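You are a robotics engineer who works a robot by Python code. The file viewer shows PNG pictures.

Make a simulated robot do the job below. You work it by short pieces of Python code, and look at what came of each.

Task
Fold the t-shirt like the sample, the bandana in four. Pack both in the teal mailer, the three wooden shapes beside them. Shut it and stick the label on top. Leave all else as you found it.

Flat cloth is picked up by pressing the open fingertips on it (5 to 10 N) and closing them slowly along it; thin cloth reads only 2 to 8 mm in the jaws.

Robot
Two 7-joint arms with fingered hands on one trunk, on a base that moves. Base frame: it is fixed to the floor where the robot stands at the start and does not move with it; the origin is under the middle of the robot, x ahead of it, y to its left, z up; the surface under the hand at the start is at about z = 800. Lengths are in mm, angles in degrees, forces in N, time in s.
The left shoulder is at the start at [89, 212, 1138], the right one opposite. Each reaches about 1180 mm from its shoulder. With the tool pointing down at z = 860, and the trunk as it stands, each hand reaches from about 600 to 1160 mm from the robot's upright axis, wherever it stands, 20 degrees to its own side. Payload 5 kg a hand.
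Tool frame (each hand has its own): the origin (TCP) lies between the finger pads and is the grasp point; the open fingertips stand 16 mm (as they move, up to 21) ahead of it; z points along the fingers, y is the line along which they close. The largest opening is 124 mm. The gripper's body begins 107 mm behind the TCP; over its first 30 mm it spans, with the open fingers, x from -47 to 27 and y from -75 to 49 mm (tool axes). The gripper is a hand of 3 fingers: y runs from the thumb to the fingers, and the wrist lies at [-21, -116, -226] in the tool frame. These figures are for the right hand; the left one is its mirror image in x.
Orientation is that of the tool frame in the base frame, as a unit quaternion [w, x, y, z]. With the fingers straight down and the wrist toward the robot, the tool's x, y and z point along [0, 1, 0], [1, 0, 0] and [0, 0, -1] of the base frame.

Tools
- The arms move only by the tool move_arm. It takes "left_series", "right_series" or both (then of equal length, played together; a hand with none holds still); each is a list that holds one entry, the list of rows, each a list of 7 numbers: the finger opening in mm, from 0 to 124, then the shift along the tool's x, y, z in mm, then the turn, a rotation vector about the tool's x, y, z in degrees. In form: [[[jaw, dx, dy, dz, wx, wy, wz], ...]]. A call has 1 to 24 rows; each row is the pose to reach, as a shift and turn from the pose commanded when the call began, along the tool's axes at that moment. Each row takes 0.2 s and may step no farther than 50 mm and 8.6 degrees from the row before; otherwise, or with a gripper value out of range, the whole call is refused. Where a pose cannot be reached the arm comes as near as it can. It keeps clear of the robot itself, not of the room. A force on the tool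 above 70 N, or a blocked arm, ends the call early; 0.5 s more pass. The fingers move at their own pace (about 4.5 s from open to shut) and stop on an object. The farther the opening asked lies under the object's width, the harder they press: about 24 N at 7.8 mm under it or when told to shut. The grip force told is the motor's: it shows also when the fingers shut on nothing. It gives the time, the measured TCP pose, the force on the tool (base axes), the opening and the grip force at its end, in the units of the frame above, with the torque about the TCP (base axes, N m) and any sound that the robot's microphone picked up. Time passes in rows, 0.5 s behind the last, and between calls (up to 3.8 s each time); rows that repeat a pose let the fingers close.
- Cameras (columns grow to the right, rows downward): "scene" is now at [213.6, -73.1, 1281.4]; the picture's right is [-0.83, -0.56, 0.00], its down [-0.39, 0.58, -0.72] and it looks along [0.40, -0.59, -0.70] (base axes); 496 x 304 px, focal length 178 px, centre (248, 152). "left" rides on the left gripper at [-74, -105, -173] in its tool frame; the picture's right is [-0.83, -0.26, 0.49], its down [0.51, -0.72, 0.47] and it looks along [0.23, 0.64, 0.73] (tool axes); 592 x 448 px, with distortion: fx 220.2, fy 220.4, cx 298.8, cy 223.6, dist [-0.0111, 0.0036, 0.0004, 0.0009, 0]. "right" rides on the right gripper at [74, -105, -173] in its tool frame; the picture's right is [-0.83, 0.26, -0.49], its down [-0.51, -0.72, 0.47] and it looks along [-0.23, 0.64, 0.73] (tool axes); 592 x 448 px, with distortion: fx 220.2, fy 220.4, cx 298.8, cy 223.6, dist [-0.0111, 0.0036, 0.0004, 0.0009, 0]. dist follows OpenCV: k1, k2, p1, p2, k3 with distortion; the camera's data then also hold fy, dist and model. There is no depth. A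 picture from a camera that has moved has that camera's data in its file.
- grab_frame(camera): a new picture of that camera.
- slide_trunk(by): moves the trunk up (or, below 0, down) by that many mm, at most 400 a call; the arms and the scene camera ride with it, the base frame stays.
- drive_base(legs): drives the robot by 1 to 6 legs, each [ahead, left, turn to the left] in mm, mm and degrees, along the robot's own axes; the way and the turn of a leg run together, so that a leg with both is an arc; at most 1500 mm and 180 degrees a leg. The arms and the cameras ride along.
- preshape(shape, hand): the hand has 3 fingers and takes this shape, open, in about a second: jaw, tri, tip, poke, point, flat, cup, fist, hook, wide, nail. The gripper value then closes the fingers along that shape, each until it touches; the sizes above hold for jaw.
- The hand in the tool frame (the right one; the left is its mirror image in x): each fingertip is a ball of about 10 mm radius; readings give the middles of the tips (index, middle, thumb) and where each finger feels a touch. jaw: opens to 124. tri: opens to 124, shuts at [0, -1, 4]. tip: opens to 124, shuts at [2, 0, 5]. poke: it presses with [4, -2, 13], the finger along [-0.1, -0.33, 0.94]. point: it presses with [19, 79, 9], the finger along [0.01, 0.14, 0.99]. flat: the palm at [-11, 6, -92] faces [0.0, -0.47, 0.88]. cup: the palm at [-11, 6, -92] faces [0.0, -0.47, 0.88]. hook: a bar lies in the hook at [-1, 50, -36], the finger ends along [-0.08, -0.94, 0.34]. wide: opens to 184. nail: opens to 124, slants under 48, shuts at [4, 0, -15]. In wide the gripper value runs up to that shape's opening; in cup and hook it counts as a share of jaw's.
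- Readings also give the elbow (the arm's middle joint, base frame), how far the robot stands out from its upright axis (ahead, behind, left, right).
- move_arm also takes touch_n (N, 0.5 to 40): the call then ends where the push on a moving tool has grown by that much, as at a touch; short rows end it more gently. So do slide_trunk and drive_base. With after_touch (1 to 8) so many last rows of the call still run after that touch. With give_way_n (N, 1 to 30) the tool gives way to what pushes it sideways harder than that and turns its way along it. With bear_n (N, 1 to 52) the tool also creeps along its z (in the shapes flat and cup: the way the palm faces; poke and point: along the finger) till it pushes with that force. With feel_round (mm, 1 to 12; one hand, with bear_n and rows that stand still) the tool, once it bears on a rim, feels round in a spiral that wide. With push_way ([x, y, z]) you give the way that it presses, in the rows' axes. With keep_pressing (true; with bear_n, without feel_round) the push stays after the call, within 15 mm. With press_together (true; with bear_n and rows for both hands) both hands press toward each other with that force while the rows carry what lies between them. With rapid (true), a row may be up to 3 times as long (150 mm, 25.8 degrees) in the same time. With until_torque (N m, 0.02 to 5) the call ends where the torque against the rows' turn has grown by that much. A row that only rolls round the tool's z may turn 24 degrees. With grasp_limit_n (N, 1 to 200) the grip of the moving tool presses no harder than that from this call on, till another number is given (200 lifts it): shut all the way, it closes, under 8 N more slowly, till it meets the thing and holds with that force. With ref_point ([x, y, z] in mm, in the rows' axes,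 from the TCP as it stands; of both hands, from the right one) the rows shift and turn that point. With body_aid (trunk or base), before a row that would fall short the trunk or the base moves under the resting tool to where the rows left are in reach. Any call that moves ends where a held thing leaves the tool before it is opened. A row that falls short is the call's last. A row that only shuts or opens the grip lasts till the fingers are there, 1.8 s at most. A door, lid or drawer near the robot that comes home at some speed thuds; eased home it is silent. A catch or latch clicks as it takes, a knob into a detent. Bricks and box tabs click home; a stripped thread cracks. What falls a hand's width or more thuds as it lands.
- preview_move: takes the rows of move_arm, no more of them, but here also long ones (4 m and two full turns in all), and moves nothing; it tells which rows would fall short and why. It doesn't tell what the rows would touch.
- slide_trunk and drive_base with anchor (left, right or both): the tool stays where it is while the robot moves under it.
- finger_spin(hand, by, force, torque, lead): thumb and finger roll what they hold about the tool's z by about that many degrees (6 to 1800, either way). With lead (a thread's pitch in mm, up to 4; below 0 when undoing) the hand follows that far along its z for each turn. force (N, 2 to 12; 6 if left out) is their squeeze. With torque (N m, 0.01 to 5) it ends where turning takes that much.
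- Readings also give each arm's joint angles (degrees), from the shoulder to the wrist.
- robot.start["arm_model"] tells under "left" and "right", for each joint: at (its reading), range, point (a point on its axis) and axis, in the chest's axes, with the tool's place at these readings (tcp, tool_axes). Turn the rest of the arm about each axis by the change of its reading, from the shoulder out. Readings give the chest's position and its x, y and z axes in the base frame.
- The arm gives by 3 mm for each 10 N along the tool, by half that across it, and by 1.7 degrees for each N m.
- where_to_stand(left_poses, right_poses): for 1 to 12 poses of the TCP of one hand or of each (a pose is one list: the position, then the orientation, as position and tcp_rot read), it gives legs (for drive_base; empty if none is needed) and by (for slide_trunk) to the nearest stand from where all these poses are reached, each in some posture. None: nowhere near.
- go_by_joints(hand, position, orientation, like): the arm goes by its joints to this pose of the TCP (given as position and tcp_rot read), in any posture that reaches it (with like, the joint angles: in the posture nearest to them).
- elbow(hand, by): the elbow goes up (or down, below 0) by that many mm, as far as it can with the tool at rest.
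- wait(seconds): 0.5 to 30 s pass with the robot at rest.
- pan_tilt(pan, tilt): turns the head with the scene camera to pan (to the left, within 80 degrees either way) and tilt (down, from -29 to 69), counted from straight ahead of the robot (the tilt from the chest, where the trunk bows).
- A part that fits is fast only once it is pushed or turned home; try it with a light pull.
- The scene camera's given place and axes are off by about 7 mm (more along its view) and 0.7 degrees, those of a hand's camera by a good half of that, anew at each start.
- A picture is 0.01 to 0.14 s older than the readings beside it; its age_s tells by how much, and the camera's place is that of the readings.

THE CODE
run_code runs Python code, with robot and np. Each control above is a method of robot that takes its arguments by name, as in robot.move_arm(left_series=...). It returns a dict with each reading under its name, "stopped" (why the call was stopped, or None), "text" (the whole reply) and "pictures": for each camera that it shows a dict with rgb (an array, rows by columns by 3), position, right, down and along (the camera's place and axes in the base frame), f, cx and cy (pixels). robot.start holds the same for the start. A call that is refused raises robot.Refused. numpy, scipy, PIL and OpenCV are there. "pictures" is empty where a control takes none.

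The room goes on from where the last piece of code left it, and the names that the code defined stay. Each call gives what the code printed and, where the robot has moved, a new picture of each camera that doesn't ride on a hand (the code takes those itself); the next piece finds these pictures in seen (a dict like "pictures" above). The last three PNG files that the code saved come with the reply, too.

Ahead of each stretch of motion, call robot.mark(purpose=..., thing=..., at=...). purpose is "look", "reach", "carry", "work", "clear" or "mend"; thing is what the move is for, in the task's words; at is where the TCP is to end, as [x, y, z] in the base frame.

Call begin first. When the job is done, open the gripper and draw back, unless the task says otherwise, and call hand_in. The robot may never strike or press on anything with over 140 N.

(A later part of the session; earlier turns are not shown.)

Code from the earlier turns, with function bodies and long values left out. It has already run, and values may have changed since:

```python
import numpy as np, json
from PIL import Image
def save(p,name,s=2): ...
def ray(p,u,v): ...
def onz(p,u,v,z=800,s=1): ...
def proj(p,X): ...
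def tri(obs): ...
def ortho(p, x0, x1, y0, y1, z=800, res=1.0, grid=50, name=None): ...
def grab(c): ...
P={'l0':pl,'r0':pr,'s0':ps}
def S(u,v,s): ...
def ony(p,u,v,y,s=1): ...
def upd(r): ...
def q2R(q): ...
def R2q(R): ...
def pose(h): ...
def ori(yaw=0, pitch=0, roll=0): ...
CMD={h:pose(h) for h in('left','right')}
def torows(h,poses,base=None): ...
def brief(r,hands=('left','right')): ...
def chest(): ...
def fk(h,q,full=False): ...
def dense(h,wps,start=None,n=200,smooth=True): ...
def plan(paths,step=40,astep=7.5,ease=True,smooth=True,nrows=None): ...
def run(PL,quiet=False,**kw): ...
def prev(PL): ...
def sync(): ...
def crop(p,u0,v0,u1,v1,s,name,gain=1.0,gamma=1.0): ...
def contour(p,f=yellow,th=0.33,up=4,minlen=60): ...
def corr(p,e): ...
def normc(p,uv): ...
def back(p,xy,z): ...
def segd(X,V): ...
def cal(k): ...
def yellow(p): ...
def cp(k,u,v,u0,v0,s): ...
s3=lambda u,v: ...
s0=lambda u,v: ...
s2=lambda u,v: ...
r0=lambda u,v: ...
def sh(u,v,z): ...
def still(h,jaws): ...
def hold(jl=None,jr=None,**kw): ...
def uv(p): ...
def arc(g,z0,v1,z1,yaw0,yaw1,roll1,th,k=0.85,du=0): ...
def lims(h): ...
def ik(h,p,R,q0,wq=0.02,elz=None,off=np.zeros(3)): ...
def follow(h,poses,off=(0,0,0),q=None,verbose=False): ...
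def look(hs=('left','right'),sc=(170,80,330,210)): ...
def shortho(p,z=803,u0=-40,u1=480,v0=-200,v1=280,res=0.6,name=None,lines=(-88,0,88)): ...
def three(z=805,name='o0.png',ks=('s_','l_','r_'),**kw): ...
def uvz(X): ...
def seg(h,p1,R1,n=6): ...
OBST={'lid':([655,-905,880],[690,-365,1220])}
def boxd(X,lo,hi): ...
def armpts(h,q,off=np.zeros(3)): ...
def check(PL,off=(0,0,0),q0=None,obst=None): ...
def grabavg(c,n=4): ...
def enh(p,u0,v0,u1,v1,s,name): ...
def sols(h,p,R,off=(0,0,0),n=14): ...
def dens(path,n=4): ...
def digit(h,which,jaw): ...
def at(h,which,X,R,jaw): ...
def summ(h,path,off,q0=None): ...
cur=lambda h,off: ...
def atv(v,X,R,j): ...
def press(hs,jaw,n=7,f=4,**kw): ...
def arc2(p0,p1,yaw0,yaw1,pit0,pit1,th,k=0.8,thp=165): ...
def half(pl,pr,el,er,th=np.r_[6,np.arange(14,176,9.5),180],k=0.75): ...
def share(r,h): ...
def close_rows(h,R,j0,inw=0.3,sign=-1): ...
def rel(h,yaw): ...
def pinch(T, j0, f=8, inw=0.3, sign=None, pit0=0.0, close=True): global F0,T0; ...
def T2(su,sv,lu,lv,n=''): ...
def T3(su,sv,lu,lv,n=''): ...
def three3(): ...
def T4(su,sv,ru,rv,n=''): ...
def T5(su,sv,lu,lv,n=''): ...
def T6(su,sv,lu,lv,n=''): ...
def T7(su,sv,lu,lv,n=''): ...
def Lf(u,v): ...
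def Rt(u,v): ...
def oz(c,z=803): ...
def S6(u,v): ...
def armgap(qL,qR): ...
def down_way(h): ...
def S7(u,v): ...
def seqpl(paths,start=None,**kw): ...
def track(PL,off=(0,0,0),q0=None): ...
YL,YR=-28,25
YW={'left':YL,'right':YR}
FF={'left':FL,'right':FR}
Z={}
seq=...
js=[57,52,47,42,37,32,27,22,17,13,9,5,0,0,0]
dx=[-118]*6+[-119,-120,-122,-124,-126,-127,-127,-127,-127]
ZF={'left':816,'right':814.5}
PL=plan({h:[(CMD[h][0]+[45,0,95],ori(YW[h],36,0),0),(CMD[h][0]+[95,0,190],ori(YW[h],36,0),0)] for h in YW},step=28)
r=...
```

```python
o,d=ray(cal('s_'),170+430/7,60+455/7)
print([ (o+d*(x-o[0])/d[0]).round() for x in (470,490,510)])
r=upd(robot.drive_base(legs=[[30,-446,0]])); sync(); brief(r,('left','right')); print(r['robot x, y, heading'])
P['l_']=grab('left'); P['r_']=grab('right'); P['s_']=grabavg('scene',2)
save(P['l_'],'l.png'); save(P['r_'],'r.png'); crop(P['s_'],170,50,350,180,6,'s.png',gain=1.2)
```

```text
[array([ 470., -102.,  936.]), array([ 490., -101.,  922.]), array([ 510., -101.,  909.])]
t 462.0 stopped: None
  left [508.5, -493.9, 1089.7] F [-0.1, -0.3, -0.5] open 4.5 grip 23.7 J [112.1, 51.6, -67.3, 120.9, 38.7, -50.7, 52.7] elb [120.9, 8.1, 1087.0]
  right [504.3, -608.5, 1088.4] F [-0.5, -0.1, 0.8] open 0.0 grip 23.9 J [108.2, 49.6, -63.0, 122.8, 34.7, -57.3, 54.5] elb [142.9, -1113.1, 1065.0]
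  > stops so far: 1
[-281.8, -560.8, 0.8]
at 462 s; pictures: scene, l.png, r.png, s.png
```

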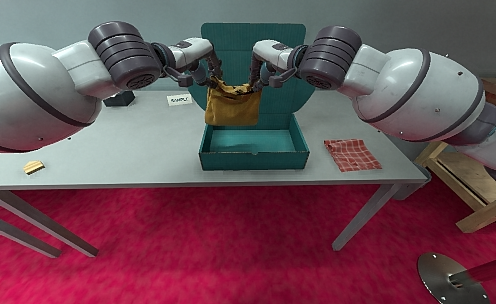

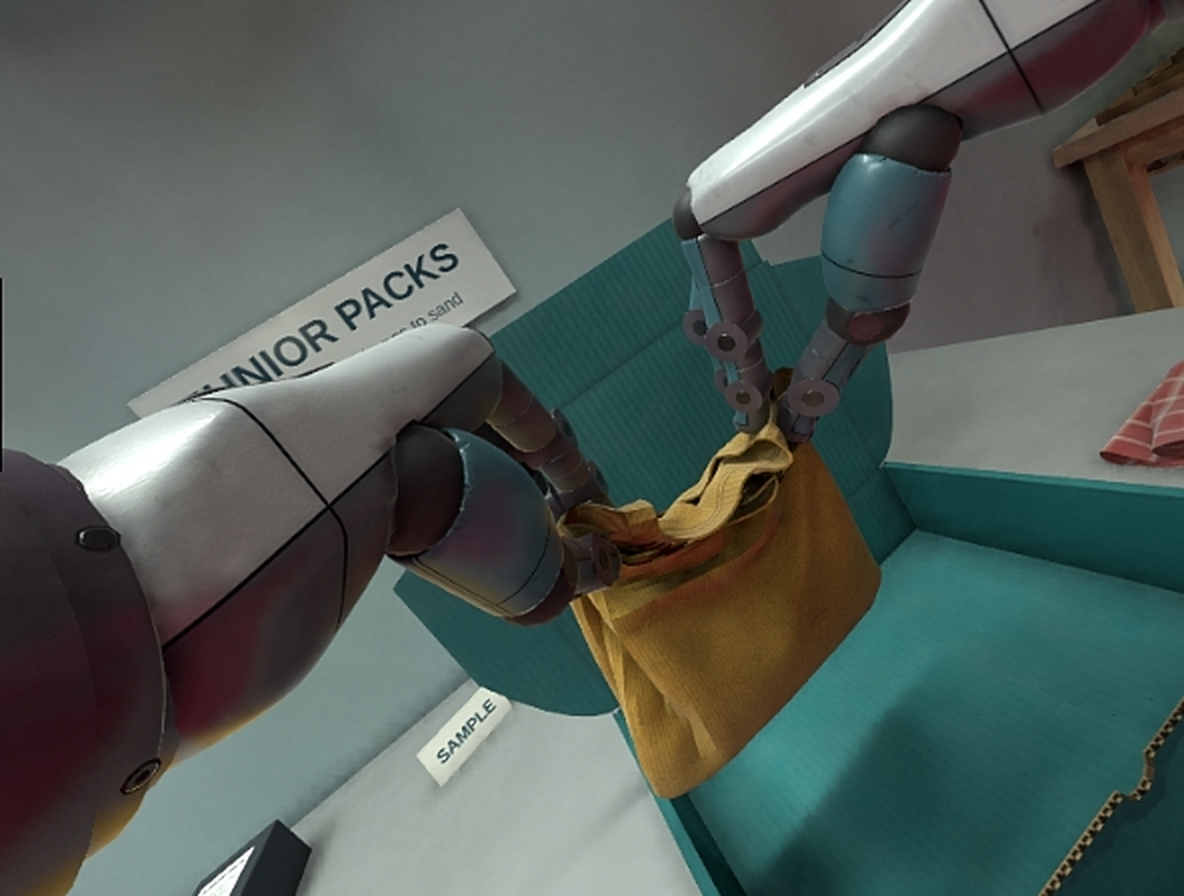

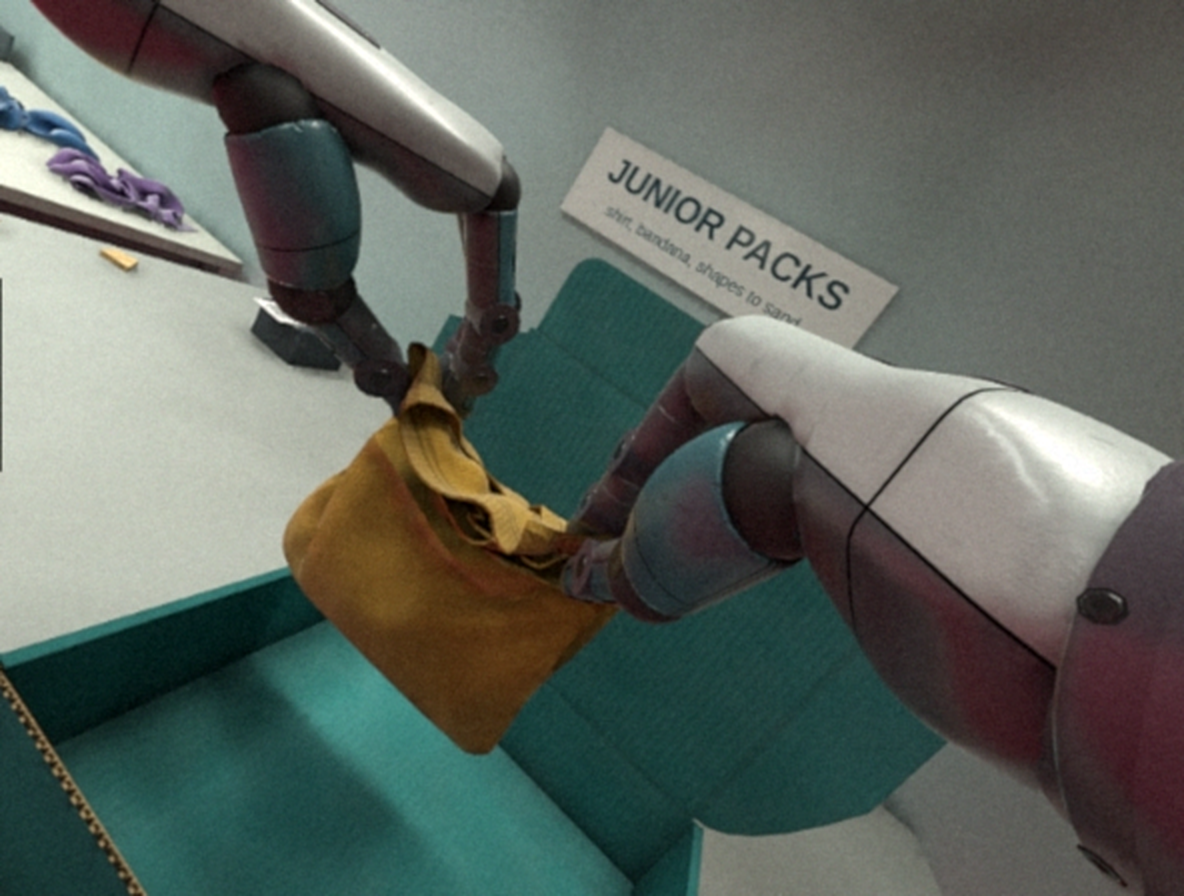

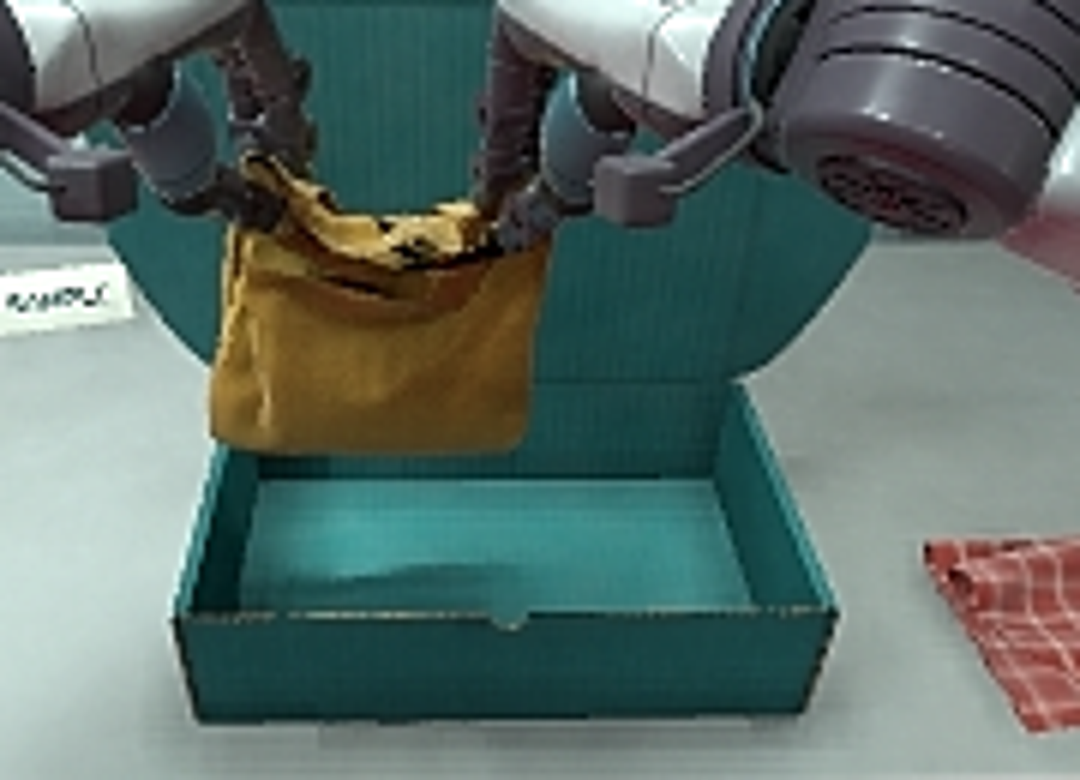

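```python
def S6(u,v): return cp('s_',u,v,170,50,6)
print('shirt BL',tri([S6(222,445),Lf(662,795)]),tri([S6(222,445),Rt(287,555)]))
print('shirt BR',tri([S6(520,445),Lf(880,585)]),tri([S6(520,445),Rt(478,752)]))
for nm,a in [('FL top',(172,617)),('FR top',(838,609)),('BR top',(742,382)),('notch L',(490,614)),('notch R',(530,614))]: print(nm,oz(S6(*a),889))
for nm,a in [('floor BL',(258,482)),('floor BR',(715,479))]: print(nm,oz(S6(*a),803))
print('left cam: floor BR',oz(Lf(918,530),803),'floor BL',oz(Lf(688,792),803),'top BR',oz(Lf(884,463),889),'front',oz(Lf(1183,703),889),oz(Lf(1042,893),889),'left wall top',oz(Lf(716,893),889),oz(Lf(617,712),889))
print('right cam: floor BR',oz(Rt(633,882),803),'floor FL',oz(Rt(58,742),803),'front',oz(Rt(3,672),889),oz(Rt(138,893),889),'left top inner',oz(Rt(5,668),889),oz(Rt(285,578),889))
```

```text
shirt BL (array([ 544.26, -441.75,  916.6 ]), [2.8917623480338213, 2.891762348033691]) (array([ 521.39, -448.32,  934.69]), [2.1203123633180763, 2.1203123633180985])
shirt BR (array([ 519.98, -631.92,  928.26]), [1.1640706289647642, 1.164070628964695]) (array([ 527.25, -627.79,  924.44]), [4.702768792355336, 4.70276879235495])
FL top [ 415.43 -426.12  889.  ]
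FR top [ 400.85 -803.22  889.  ]
BR top [ 651.9  -811.85  889.  ]
notch L [ 407.84 -604.64  889.  ]
notch R [ 406.56 -627.24  889.  ]
floor BL [ 665.35 -443.2   803.  ]
floor BR [ 649.92 -805.2   803.  ]
left cam: floor BR [ 645.25 -800.91  803.  ] floor BL [ 633.17 -444.76  803.  ] top BR [ 651.39 -807.67  889.  ] front [ 404.9  -654.13  889.  ] [ 409.45 -545.31  889.  ] left wall top [ 501.95 -434.08  889.  ] [ 661.4  -437.97  889.  ]
right cam: floor BR [ 658.06 -796.06  803.  ] floor FL [ 451.92 -428.5   803.  ] front [ 416.78 -428.74  889.  ] [ 410.82 -550.66  889.  ] left top inner [ 417.93 -426.96  889.  ] [ 551.23 -431.71  889.  ]
at 462 s; pictures: none, as the robot has not moved
```

```python
def ontool(c,h,x0):
    p,R=pose(h); o,d=ray(*c); o=R.inv().apply(o-p); d=R.inv().apply(d); return o+d*(x0-o[0])/d[0]
for nm,a,x0 in [('thumb tip low',(800,443),0),('thumb IP',(812,398),10),('IP outer',(840,400),0),('MCP',(868,322),0),('MCP outer',(908,325),0),('meta outer',(940,230),0),('CMC outer',(962,140),0),('palm outer',(1100,105),-10),('idx DIP',(742,398),18),('idx PIP',(726,342),18),('idx PIP outer',(705,340),8),('knuckle outer',(676,215),8),('back',(830,65),8)]:
    print(nm,ontool(Lf(*a),'right',x0).round())
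```

```text
thumb tip low [  0. -25.  15.]
thumb IP [ 10. -26. -19.]
IP outer [ -0. -37. -16.]
MCP [  0. -39. -55.]
MCP outer [  0. -53. -56.]
meta outer [  0. -53. -92.]
CMC outer [   0.  -50. -119.]
palm outer [ -10.  -80. -125.]
idx DIP [ 18.   4. -15.]
idx PIP [ 18.  15. -43.]
idx PIP outer [  8.  30. -37.]
knuckle outer [  8.  48. -95.]
back [   8.   -7. -142.]
at 462 s; pictures: none, as the robot has not moved
```

```python
robot.mark(purpose='carry',thing='t-shirt',at=[484,-503,853])
yl,yr=-506,-622
seq=[(570,1045,36),(603,985,36),(592,958,35),(560,935,32),(528,908,27),(500,878,19),(486,856,13)]
PL=plan({'left':[((x,yl+(600-x)*0.025,z),ori(YL,p,0),0) for x,z,p in seq],'right':[((x-3,yr+(600-x)*0.025,z),ori(YR,p,0),0) for x,z,p in seq]},step=20,astep=6)
ob=dict(OBST); del OBST['box']; OBST['front']=([398,-800,800],[414,-422,891])
ok=check(PL); print(track(PL)[0])
if ok:
    r=run(PL)
    P['l_']=grab('left'); P['r_']=grab('right'); P['s_']=grabavg('scene',2)
    save(P['l_'],'l.png'); save(P['r_'],'r.png'); crop(P['s_'],180,80,330,180,7,'s.png',gain=1.3)
```

```text
left ik err 0.0 margin 24.3 table (123, 13, 17) {'lid': (55, 13, 7), 'wingL': (68, 13, 7), 'wingR': (308, 13, 7), 'post': (1242, 11, 17), 'front': (51, 12, 17)} q [104.35  46.8  -77.69 114.95  42.94 -55.67  47.43] elbow [ 137.01  -20.47 1028.63]
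right ik err 0.0 margin 22.4 table (123, 13, 17) {'lid': (59, 13, 7), 'wingL': (186, 13, 7), 'wingR': (159, 13, 7), 'post': (569, 3, 13), 'front': (49, 12, 17)} q [ 99.82  47.51 -72.52 116.87  39.68 -60.48  49.61] elbow [  138.94 -1098.37  1007.63]
63.38248942750697
t 465.9 stopped: None
  left [485.9, -503.6, 856.0] F [-0.2, -0.4, 0.2] open 3.9 grip 24.2 J [104.4, 46.9, -77.7, 115.1, 42.6, -55.7, 47.7] elb [137.1, -21.0, 1028.7]
  right [483.5, -619.3, 855.7] F [0.0, 0.0, 0.2] open 0.0 grip 24.2 J [99.5, 47.4, -72.3, 116.9, 39.3, -60.5, 49.8] elb [139.0, -1098.9, 1006.0]
  > left joints allow a turn about the tool's z of: [210.0, -130.0]
  > right joints allow a turn about the tool's z of: [120.0, -210.0]
  > stops so far: 1
at 468 s; pictures: scene, l.png, r.png, s.png
```

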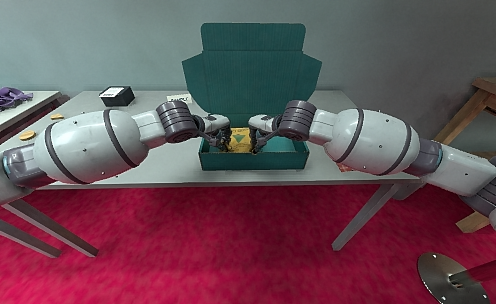

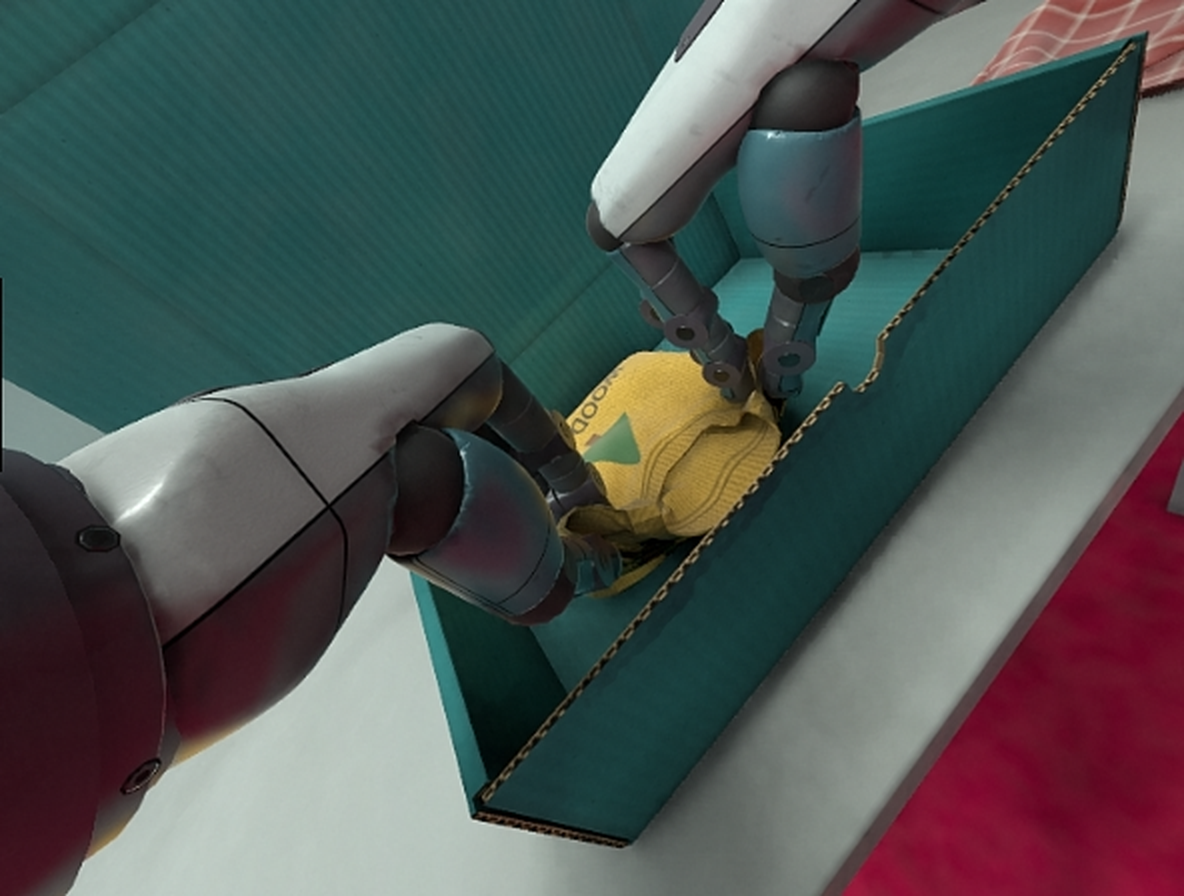

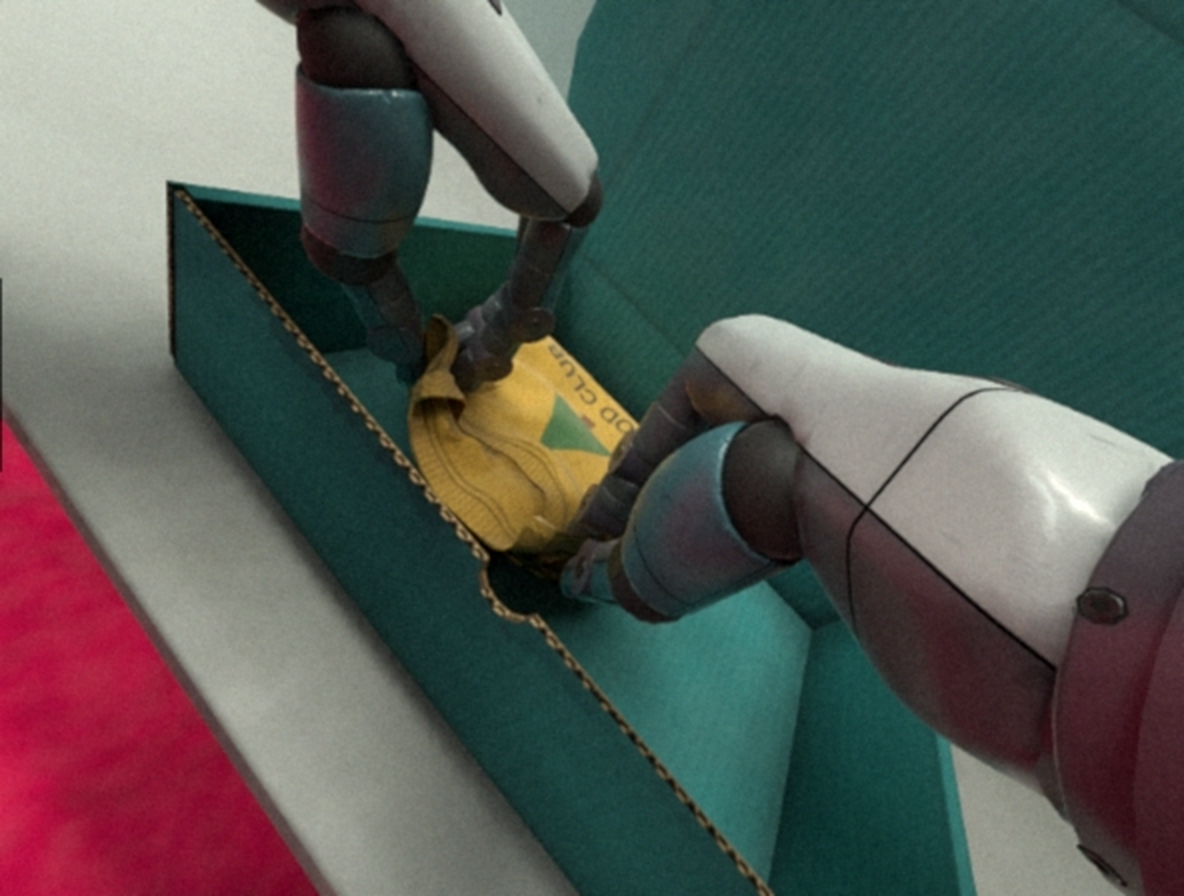

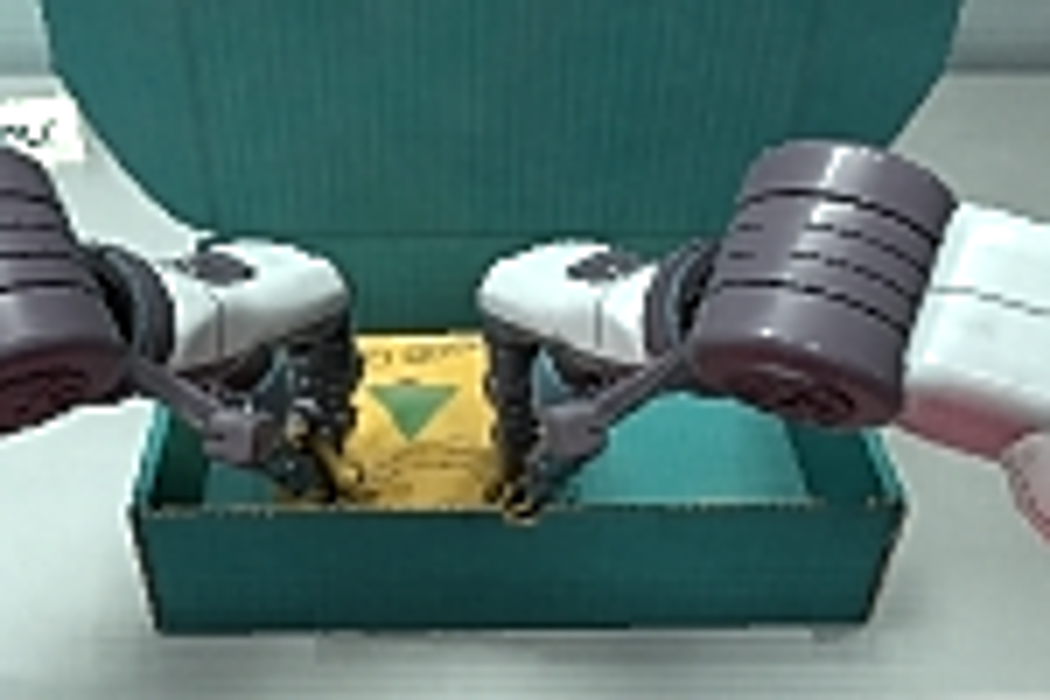

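```python
PL=plan({h:[(CMD[h][0]+[-9,(3 if h=='left' else -3),-12],ori(YW[h],8,0),0)] for h in YW},step=8)
r=run(PL,quiet=True); print(r['stopped'],r['left_wrist_force'],r['right_wrist_force'])
robot.mark(purpose='clear',thing='t-shirt',at=[470,-490,960])
TH={h:CMD[h][0]+CMD[h][1].apply(digit(h,'thumb',0)) for h in YW}
r=run({h:[at(h,'thumb',TH[h]+[0,0,dz],ori(YW[h],8,0),j) for j,dz in ((8,0),(15,1),(22,2),(24,4))] for h in YW},quiet=True); print(r['stopped'],r['left_opening'],r['right_opening'])
sg={'left':1,'right':-1}
PL=plan({h:[at(h,'thumb',TH[h]+[-6,3*sg[h],22],ori(YW[h],8,0),26),at(h,'thumb',TH[h]+[-24,6*sg[h],52],ori(YW[h],6,0),28),at(h,'thumb',TH[h]+[-30,25*sg[h],125],ori(YW[h],0,0),35)] for h in YW},step=16)
r=run(PL)
P['l_']=grab('left'); P['r_']=grab('right'); P['s_']=grabavg('scene',2)
save(P['l_'],'l.png'); save(P['r_'],'r.png')
a=ortho(cal('l_'),390,690,-820,-400,z=822,res=0.6,grid=50); b=ortho(cal('r_'),390,690,-820,-400,z=822,res=0.6,grid=50)
Image.fromarray(np.vstack([a,b])).save('o.png')
```

```text
None [0.3, -0.4, 0.2] [-0.1, 0.4, 0.2]
None 22.7 26.9
t 476.5 stopped: None
  left [462.6, -484.1, 967.2] F [-0.1, 0.0, 0.0] open 33.0 grip 0.0 J [117.1, 45.3, -75.0, 112.7, 66.9, -72.1, 39.5] elb [161.8, -30.0, 1107.0]
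  right [460.5, -640.3, 967.3] F [-0.1, 0.0, 0.1] open 33.9 grip 0.2 J [112.2, 45.9, -69.0, 114.4, 63.4, -77.2, 42.1] elb [168.0, -1089.1, 1081.0]
  > left joints allow a turn about the tool's z of: [200.0, -140.0]
  > right joints allow a turn about the tool's z of: [150.0, -200.0]
  > stops so far: 1
at 476 s; pictures: scene, l.png, r.png, o.png
```

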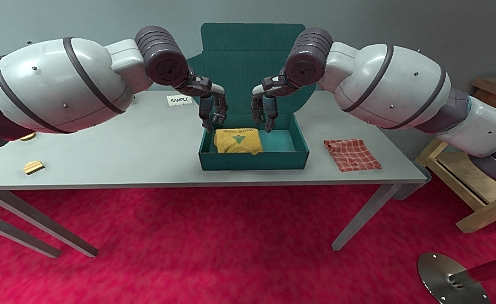

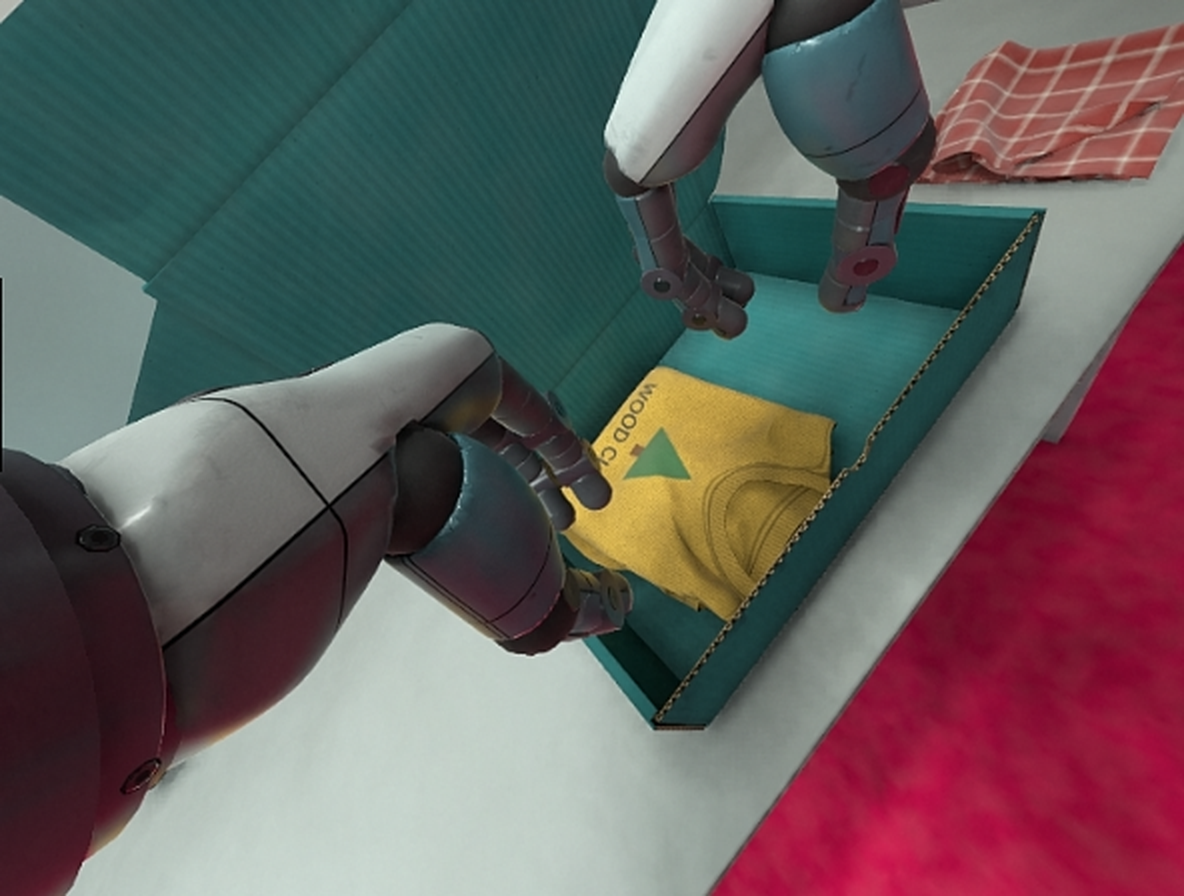

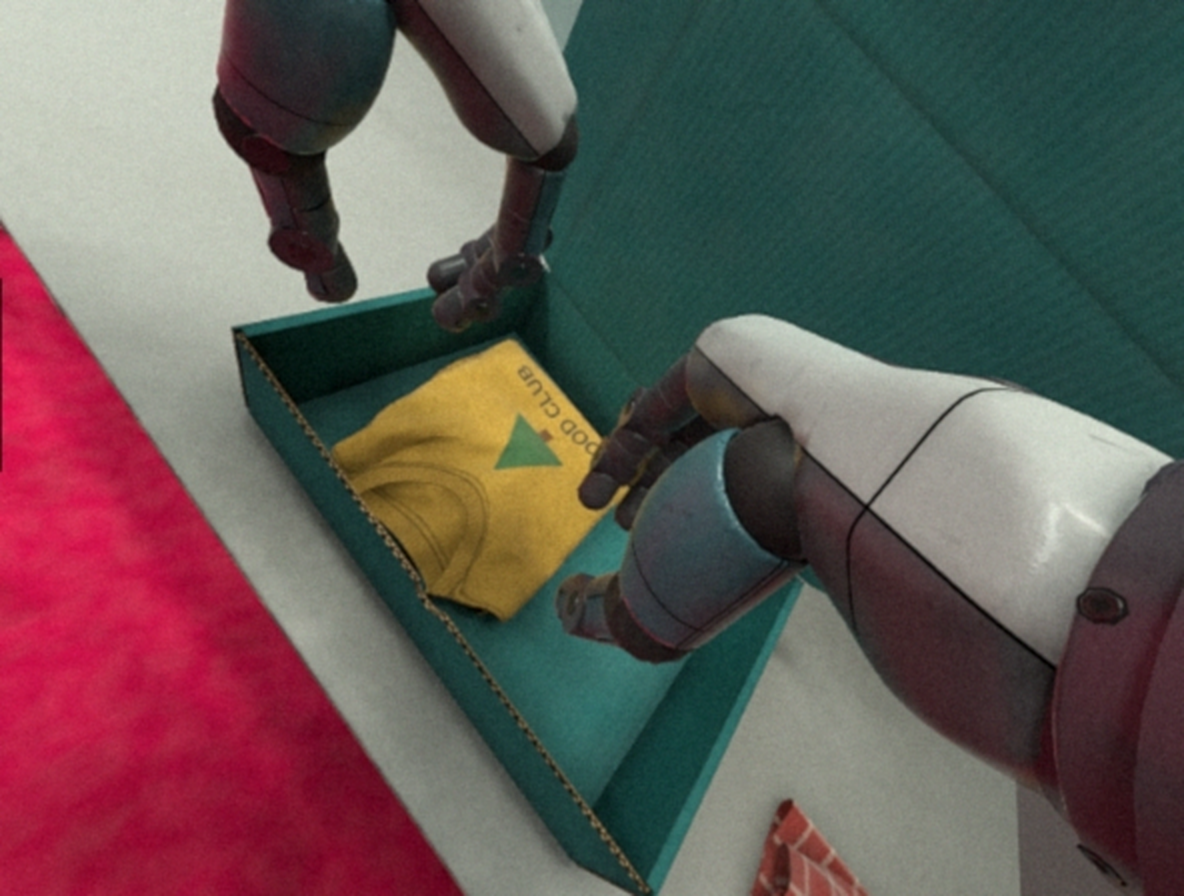

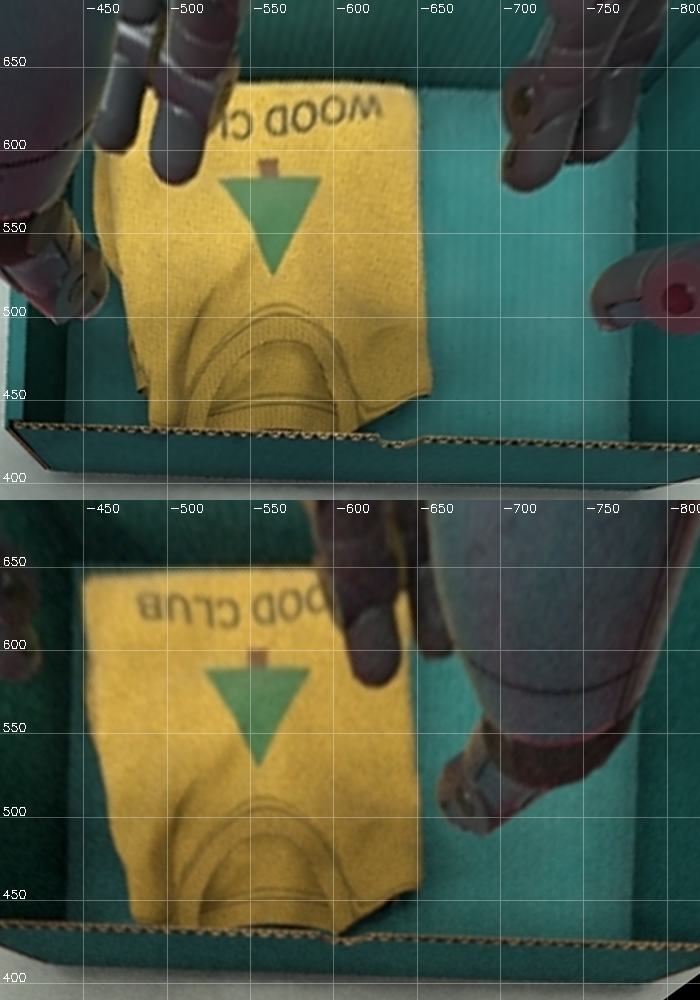

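```python
OBST['box']=ob['box']; OBST.pop('front',None)
robot.mark(purpose='reach',thing='bandana',at=[468,-1098,830])
PL=plan({'left':[((440,-300,1010),ori(-24,0,0),50),((420,20,1030),ori(-24,0,0),60)],'right':[((462,-720,975),ori(50,-2,0),38),((468,-795,955),ori(86,-4,0),40)]},step=42)
if check(PL):
    r=run(PL)
    r=upd(robot.drive_base(legs=[[-15,-300,0]])); sync(); brief(r,('left','right')); print(r['robot x, y, heading'])
    P['r_']=grabavg('right',2); save(P['r_'],'r.png')
    im=ortho(cal('r_'),340,600,-1270,-900,z=804,res=0.4,grid=20,name='o.png')
```

```text
left ik err 0.0 margin 28.9 table (239, 13, 0) {'lid': (145, 13, 0), 'wingL': (153, 13, 0), 'wingR': (354, 13, 0), 'post': (1278, 11, 0), 'box': (148, 13, 0)} q [115.89  82.37 -67.11  92.77  99.03 -69.47 -15.06] elbow [-103.28  120.55 1139.18]
right ik err 0.0 margin 30.0 table (218, 13, 13) {'lid': (129, 8, 13), 'wingL': (235, 13, 0), 'wingR': (122, 8, 13), 'post': (548, 3, 7), 'box': (127, 13, 13)} q [107.83  52.5  -61.4   93.39 105.14 -83.47 -45.88] elbow [  125.32 -1130.07  1069.19]
t 479.8 stopped: None
  left [420.5, 19.7, 1030.7] F [-0.2, -0.1, 0.1] open 58.8 grip 0.0 J [111.8, 82.1, -62.6, 92.7, 98.6, -70.0, -15.3] elb [-102.0, 119.9, 1136.0]
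  right [468.1, -795.5, 954.6] F [-0.2, 0.1, 0.1] open 39.5 grip 0.1 J [108.2, 52.8, -62.2, 93.5, 105.3, -82.9, -46.0] elb [124.3, -1131.1, 1072.0]
  > left joints allow a turn about the tool's z of: [130.0, -190.0]
  > right joints allow a turn about the tool's z of: [220.0, -130.0]
  > stops so far: 1
t 483.1 stopped: None
  left [411.7, -281.0, 1029.8] F [-0.2, -0.1, 0.1] open 58.8 grip 0.2 J [111.8, 82.1, -62.6, 92.8, 98.4, -69.9, -15.2] elb [-110.0, -178.0, 1136.1]
  right [455.9, -1095.9, 954.6] F [-0.1, 0.2, 0.2] open 39.5 grip 0.2 J [108.2, 52.7, -62.2, 93.5, 105.3, -82.9, -45.9] elb [110.1, -1430.9, 1071.9]
  > stops so far: 1
[-293.2, -858.2, 0.5]
at 483 s; pictures: scene, r.png, o.png
```

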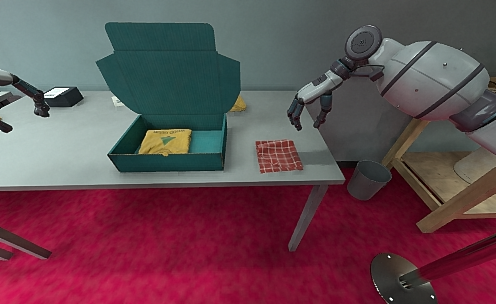

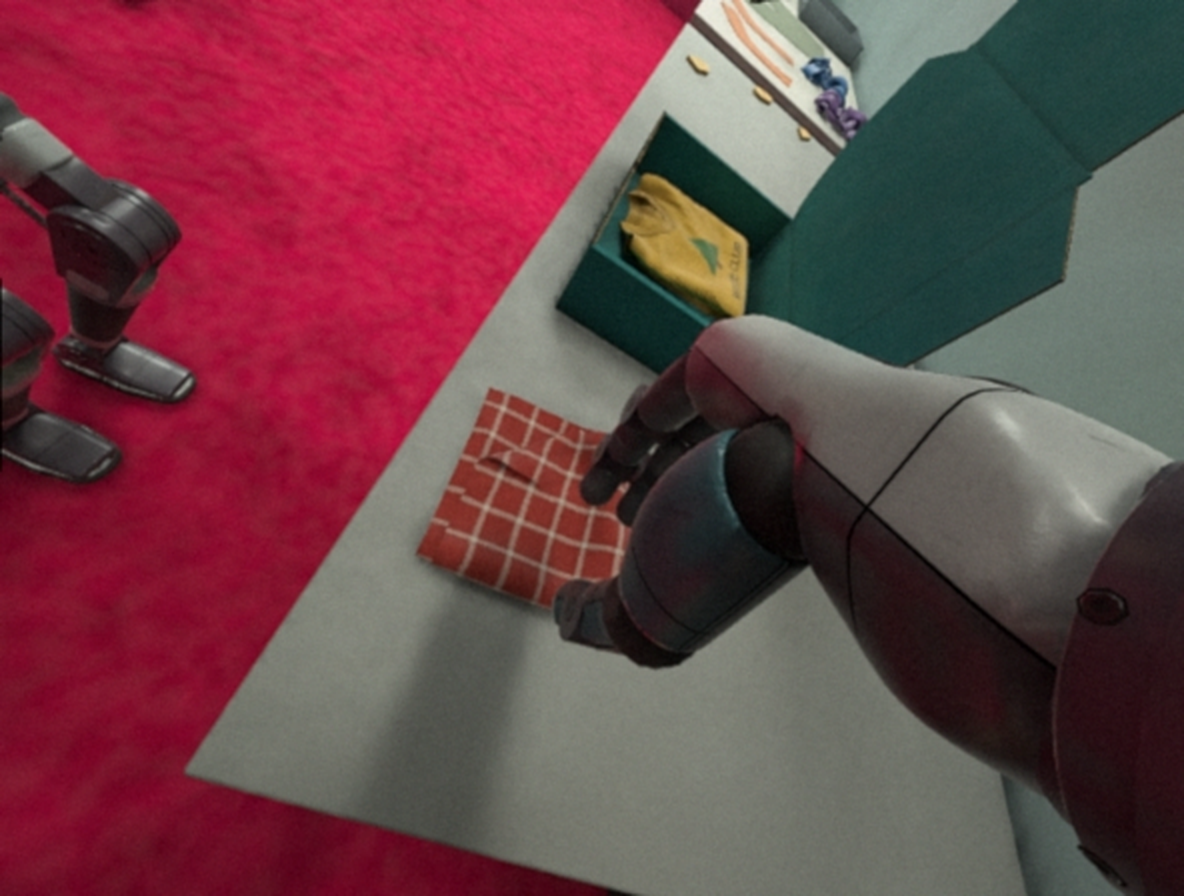

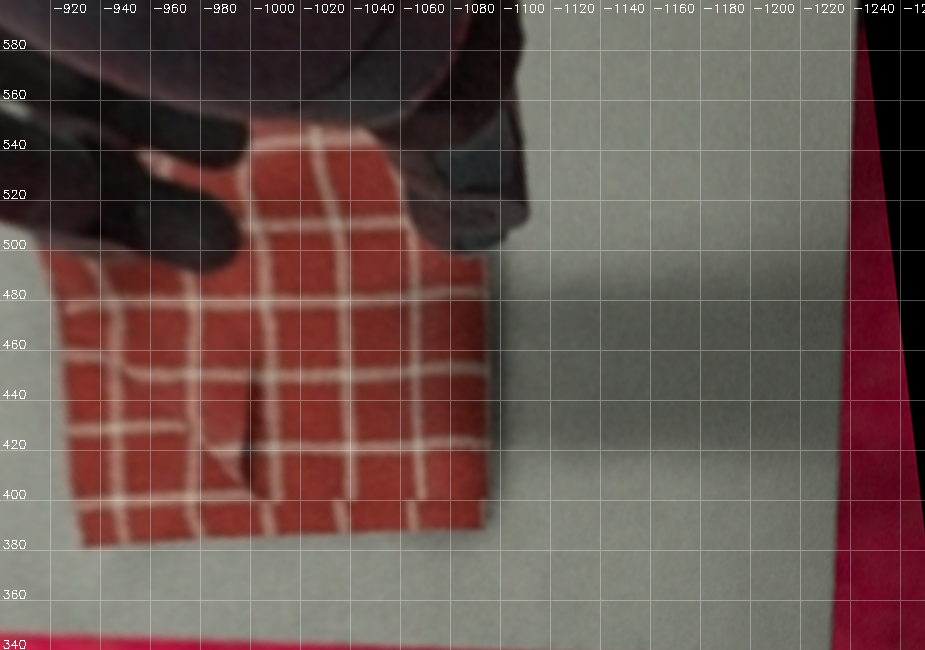

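```python
R0=ori(88,-3,0)
PL=plan({'right':[at('right','fingers',(472,-1068,850),R0,40),at('right','fingers',(472,-1068,819),R0,40)]},step=28)
r=run(PL,quiet=True)
r=run({'right':[(CMD['right'][0],R0,40)]*7},bear_n=5)
p,R=pose('right'); zf=(p+R.apply(digit('right','fingers',40)))[2]; print(zf,[ (p+R.apply(t)).round(1) for t in r['right_fingertips']])
if r['right_wrist_force'][2]>2 and not r['stopped']:
    robot.mark(purpose='work',thing='bandana',at=[468,-1250,800])
    seq=[(-1074,-3),(-1090,-3),(-1110,-3),(-1130,-3),(-1150,-3),(-1170,-3),(-1188,-3),(-1200,1),(-1209,8),(-1216,15),(-1222,22),(-1226,29),(-1230,36),(-1232,42)]
    r=run({'right':[at('right','fingers',(472,y,zf),ori(88,pt,0),40) for y,pt in seq]},bear_n=4,push_way=down_way('right'))
    p,R=pose('right'); print([ (p+R.apply(t)).round(1) for t in r['right_fingertips']])
P['r2']=grab('right'); crop(P['r2'],150,130,400,370,4,'r.png',gain=1.6)
P['s_']=grab('scene'); crop(P['s_'],250,110,400,200,7,'s.png',gain=1.3)
```

```text
t 486.3 stopped: None
  right [466.9, -1098.1, 816.7] F [-0.3, 0.6, 5.0] open 39.8 grip 0.1 J [98.7, 51.6, -64.7, 89.6, 102.6, -74.9, -56.0] elb [102.1, -1424.0, 1018.0]
  > right joints allow a turn about the tool's z of: [200.0, -130.0]
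  > stops so far: 1
810.5355947206102 [array([  460.3, -1069.4,   810.8]), array([  484.5, -1069.7,   810.4]), array([  465.6, -1129.1,   815.5])]
t 489.7 stopped: None
  right [467.6, -1256.0, 792.1] F [0.4, 1.1, 4.5] open 40.6 grip 0.0 J [79.6, 52.3, -43.1, 57.6, 142.9, -90.3, -96.2] elb [45.1, -1434.1, 942.0]
  > right joints allow a turn about the tool's z of: [260.0, -70.0]
  > stops so far: 1
[array([  459.1, -1229.6,   808.9]), array([  483.5, -1230.8,   808.1]), array([  466.7, -1277.1,   769.3])]
at 490 s; pictures: scene, r.png, s.png
```

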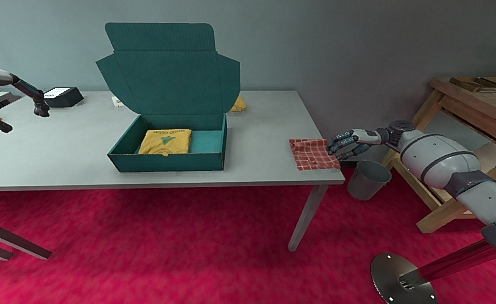

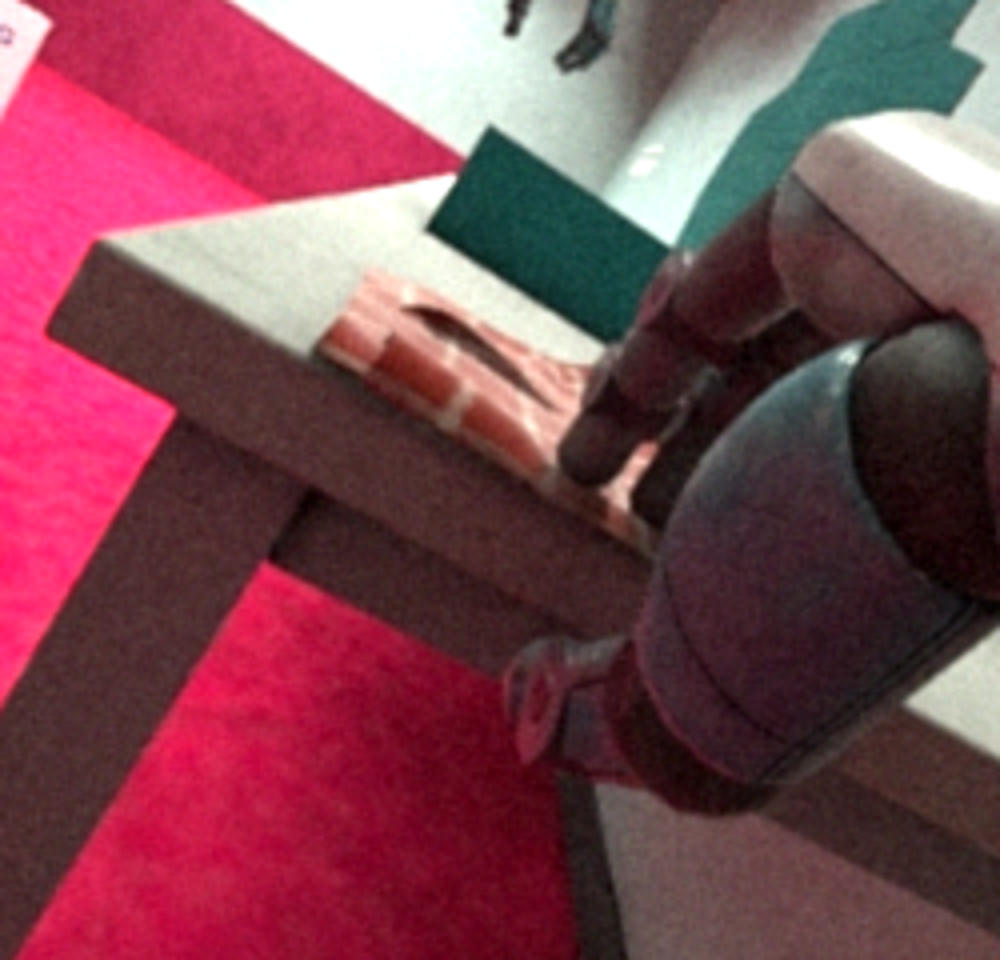

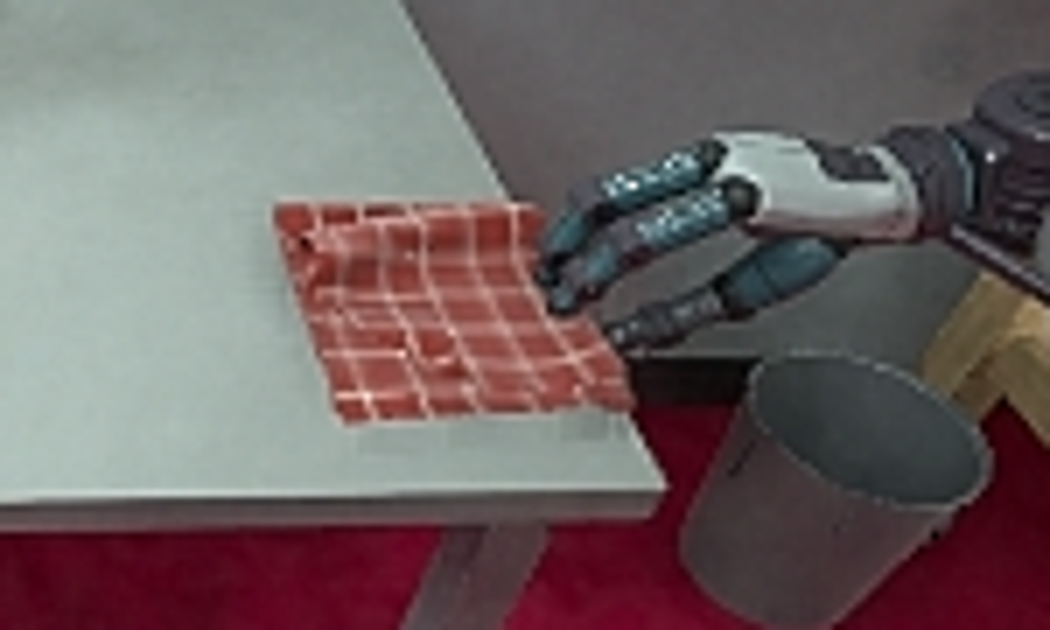

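```python
print('near corner',tri([cp('s_',632,408,250,110,7),cp('r2',315,352,150,130,4)]))
print('table corner',tri([cp('s_',665,488,250,110,7),cp('r2',97,240,150,130,4)]))
for a in [(450,418),(545,482),(640,538)]:
    c=cp('r2',*a,150,130,4); print([onz(*c,z).round(1) for z in (798,802,806)])
print('edge',[onz(*cp('r2',*a,150,130,4),795).round(1) for a in[(200,292),(300,350)]])
```

```text
near corner (array([  385.72, -1245.15,   799.76]), [1.066978157886421, 1.0669781578862836])
table corner (array([  334.16, -1239.73,   795.98]), [1.3727947014043211, 1.3727947014043251])
[array([  423.8, -1225.9,   798. ]), array([  421.1, -1242.3,   802. ]), array([  418.3, -1258.7,   806. ])]
[array([  452. , -1234.8,   798. ]), array([  447.2, -1250.6,   802. ]), array([  442.4, -1266.3,   806. ])]
[array([  482. , -1236.6,   798. ]), array([  474.9, -1252.2,   802. ]), array([  467.9, -1267.8,   806. ])]
edge [array([  357.1, -1228.5,   795. ]), array([  383.3, -1229.5,   795. ])]
at 490 s; pictures: none, as the robot has not moved
```

```python
RE=ori(88,42,0)
r=run({'right':[at('right','fingers',(472,y,z),RE,38) for y,z in ((-1231,815),(-1225,818),(-1220,815),(-1220,809),(-1220,807.5))]},quiet=True); print(r['stopped'],r['right_wrist_force'])
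r=run({'right':[at('right','fingers',(472,y,807.5),RE,38) for y in (-1220,-1220,-1225,-1230,-1234,-1235)]},bear_n=4,push_way=down_way('right'))
p,R=pose('right'); zf=(p+R.apply(digit('right','fingers',38)))[2]; print(zf)
js=[33,28,24,20,16,12,8,4,0,0,0]
ys=[-1235,-1235.5,-1236,-1237,-1238,-1239,-1240,-1241,-1241,-1241,-1241]
r=run({'right':[at('right','fingers',(472,y,zf+(1 if j<14 else 0)),RE,j) for y,j in zip(ys,js)]})
if not r['stopped']:
    robot.mark(purpose='carry',thing='bandana',at=[535,-615,862])
    p,R=CMD['right']
    PL=plan({'right':[(p+[0,2,28],ori(88,38,0),0),(p+[5,40,110],ori(88,25,0),0),((490,-1130,990),ori(88,10,0),0),((505,-1020,1065),ori(88,0,0),0)]},step=26)
    if check(PL): r=run(PL)
P['r2']=grab('right'); P['s_']=grab('scene'); P['l_']=grab('left')
save(P['r2'],'r.png'); crop(P['s_'],230,50,350,170,8,'s.png',gain=1.3); save(P['l_'],'l.png')
```

```text
None [-0.1, -0.1, 4.5]
t 492.6 stopped: None
  right [466.5, -1258.9, 792.4] F [-0.1, 1.4, 3.9] open 38.6 grip 0.0 J [79.8, 51.9, -42.4, 56.8, 141.9, -91.5, -95.6] elb [47.0, -1432.0, 941.0]
  > right joints allow a turn about the tool's z of: [260.0, -70.0]
  > stops so far: 1
807.890012899871
t 495.0 stopped: None
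  right [468.1, -1251.6, 805.5] F [-0.3, -0.3, 4.7] open 8.1 grip 23.7 J [79.6, 52.5, -41.7, 59.1, 141.9, -90.0, -93.9] elb [44.3, -1434.9, 942.9]
  > right joints allow a turn about the tool's z of: [260.0, -80.0]
  > stops so far: 1
right ik err 0.0 margin 23.0 table (89, 13, 0) {'lid': (205, 13, 15), 'wingL': (542, 13, 15), 'wingR': (146, 13, 15), 'post': (215, 4, 1), 'box': (305, 13, 15)} q [115.76  40.41 -58.12  81.93 106.96 -89.7  -43.76] elbow [  184.21 -1355.86  1106.3 ]
t 498.9 stopped: None
  right [506.5, -1019.2, 1063.2] F [0.0, 0.3, 0.2] open 1.4 grip 23.8 J [115.5, 40.4, -58.1, 82.2, 106.6, -89.2, -43.8] elb [184.0, -1356.0, 1104.8]
  > right joints allow a turn about the tool's z of: [230.0, -110.0]
  > stops so far: 1
at 501 s; pictures: scene, r.png, s.png, l.png
```

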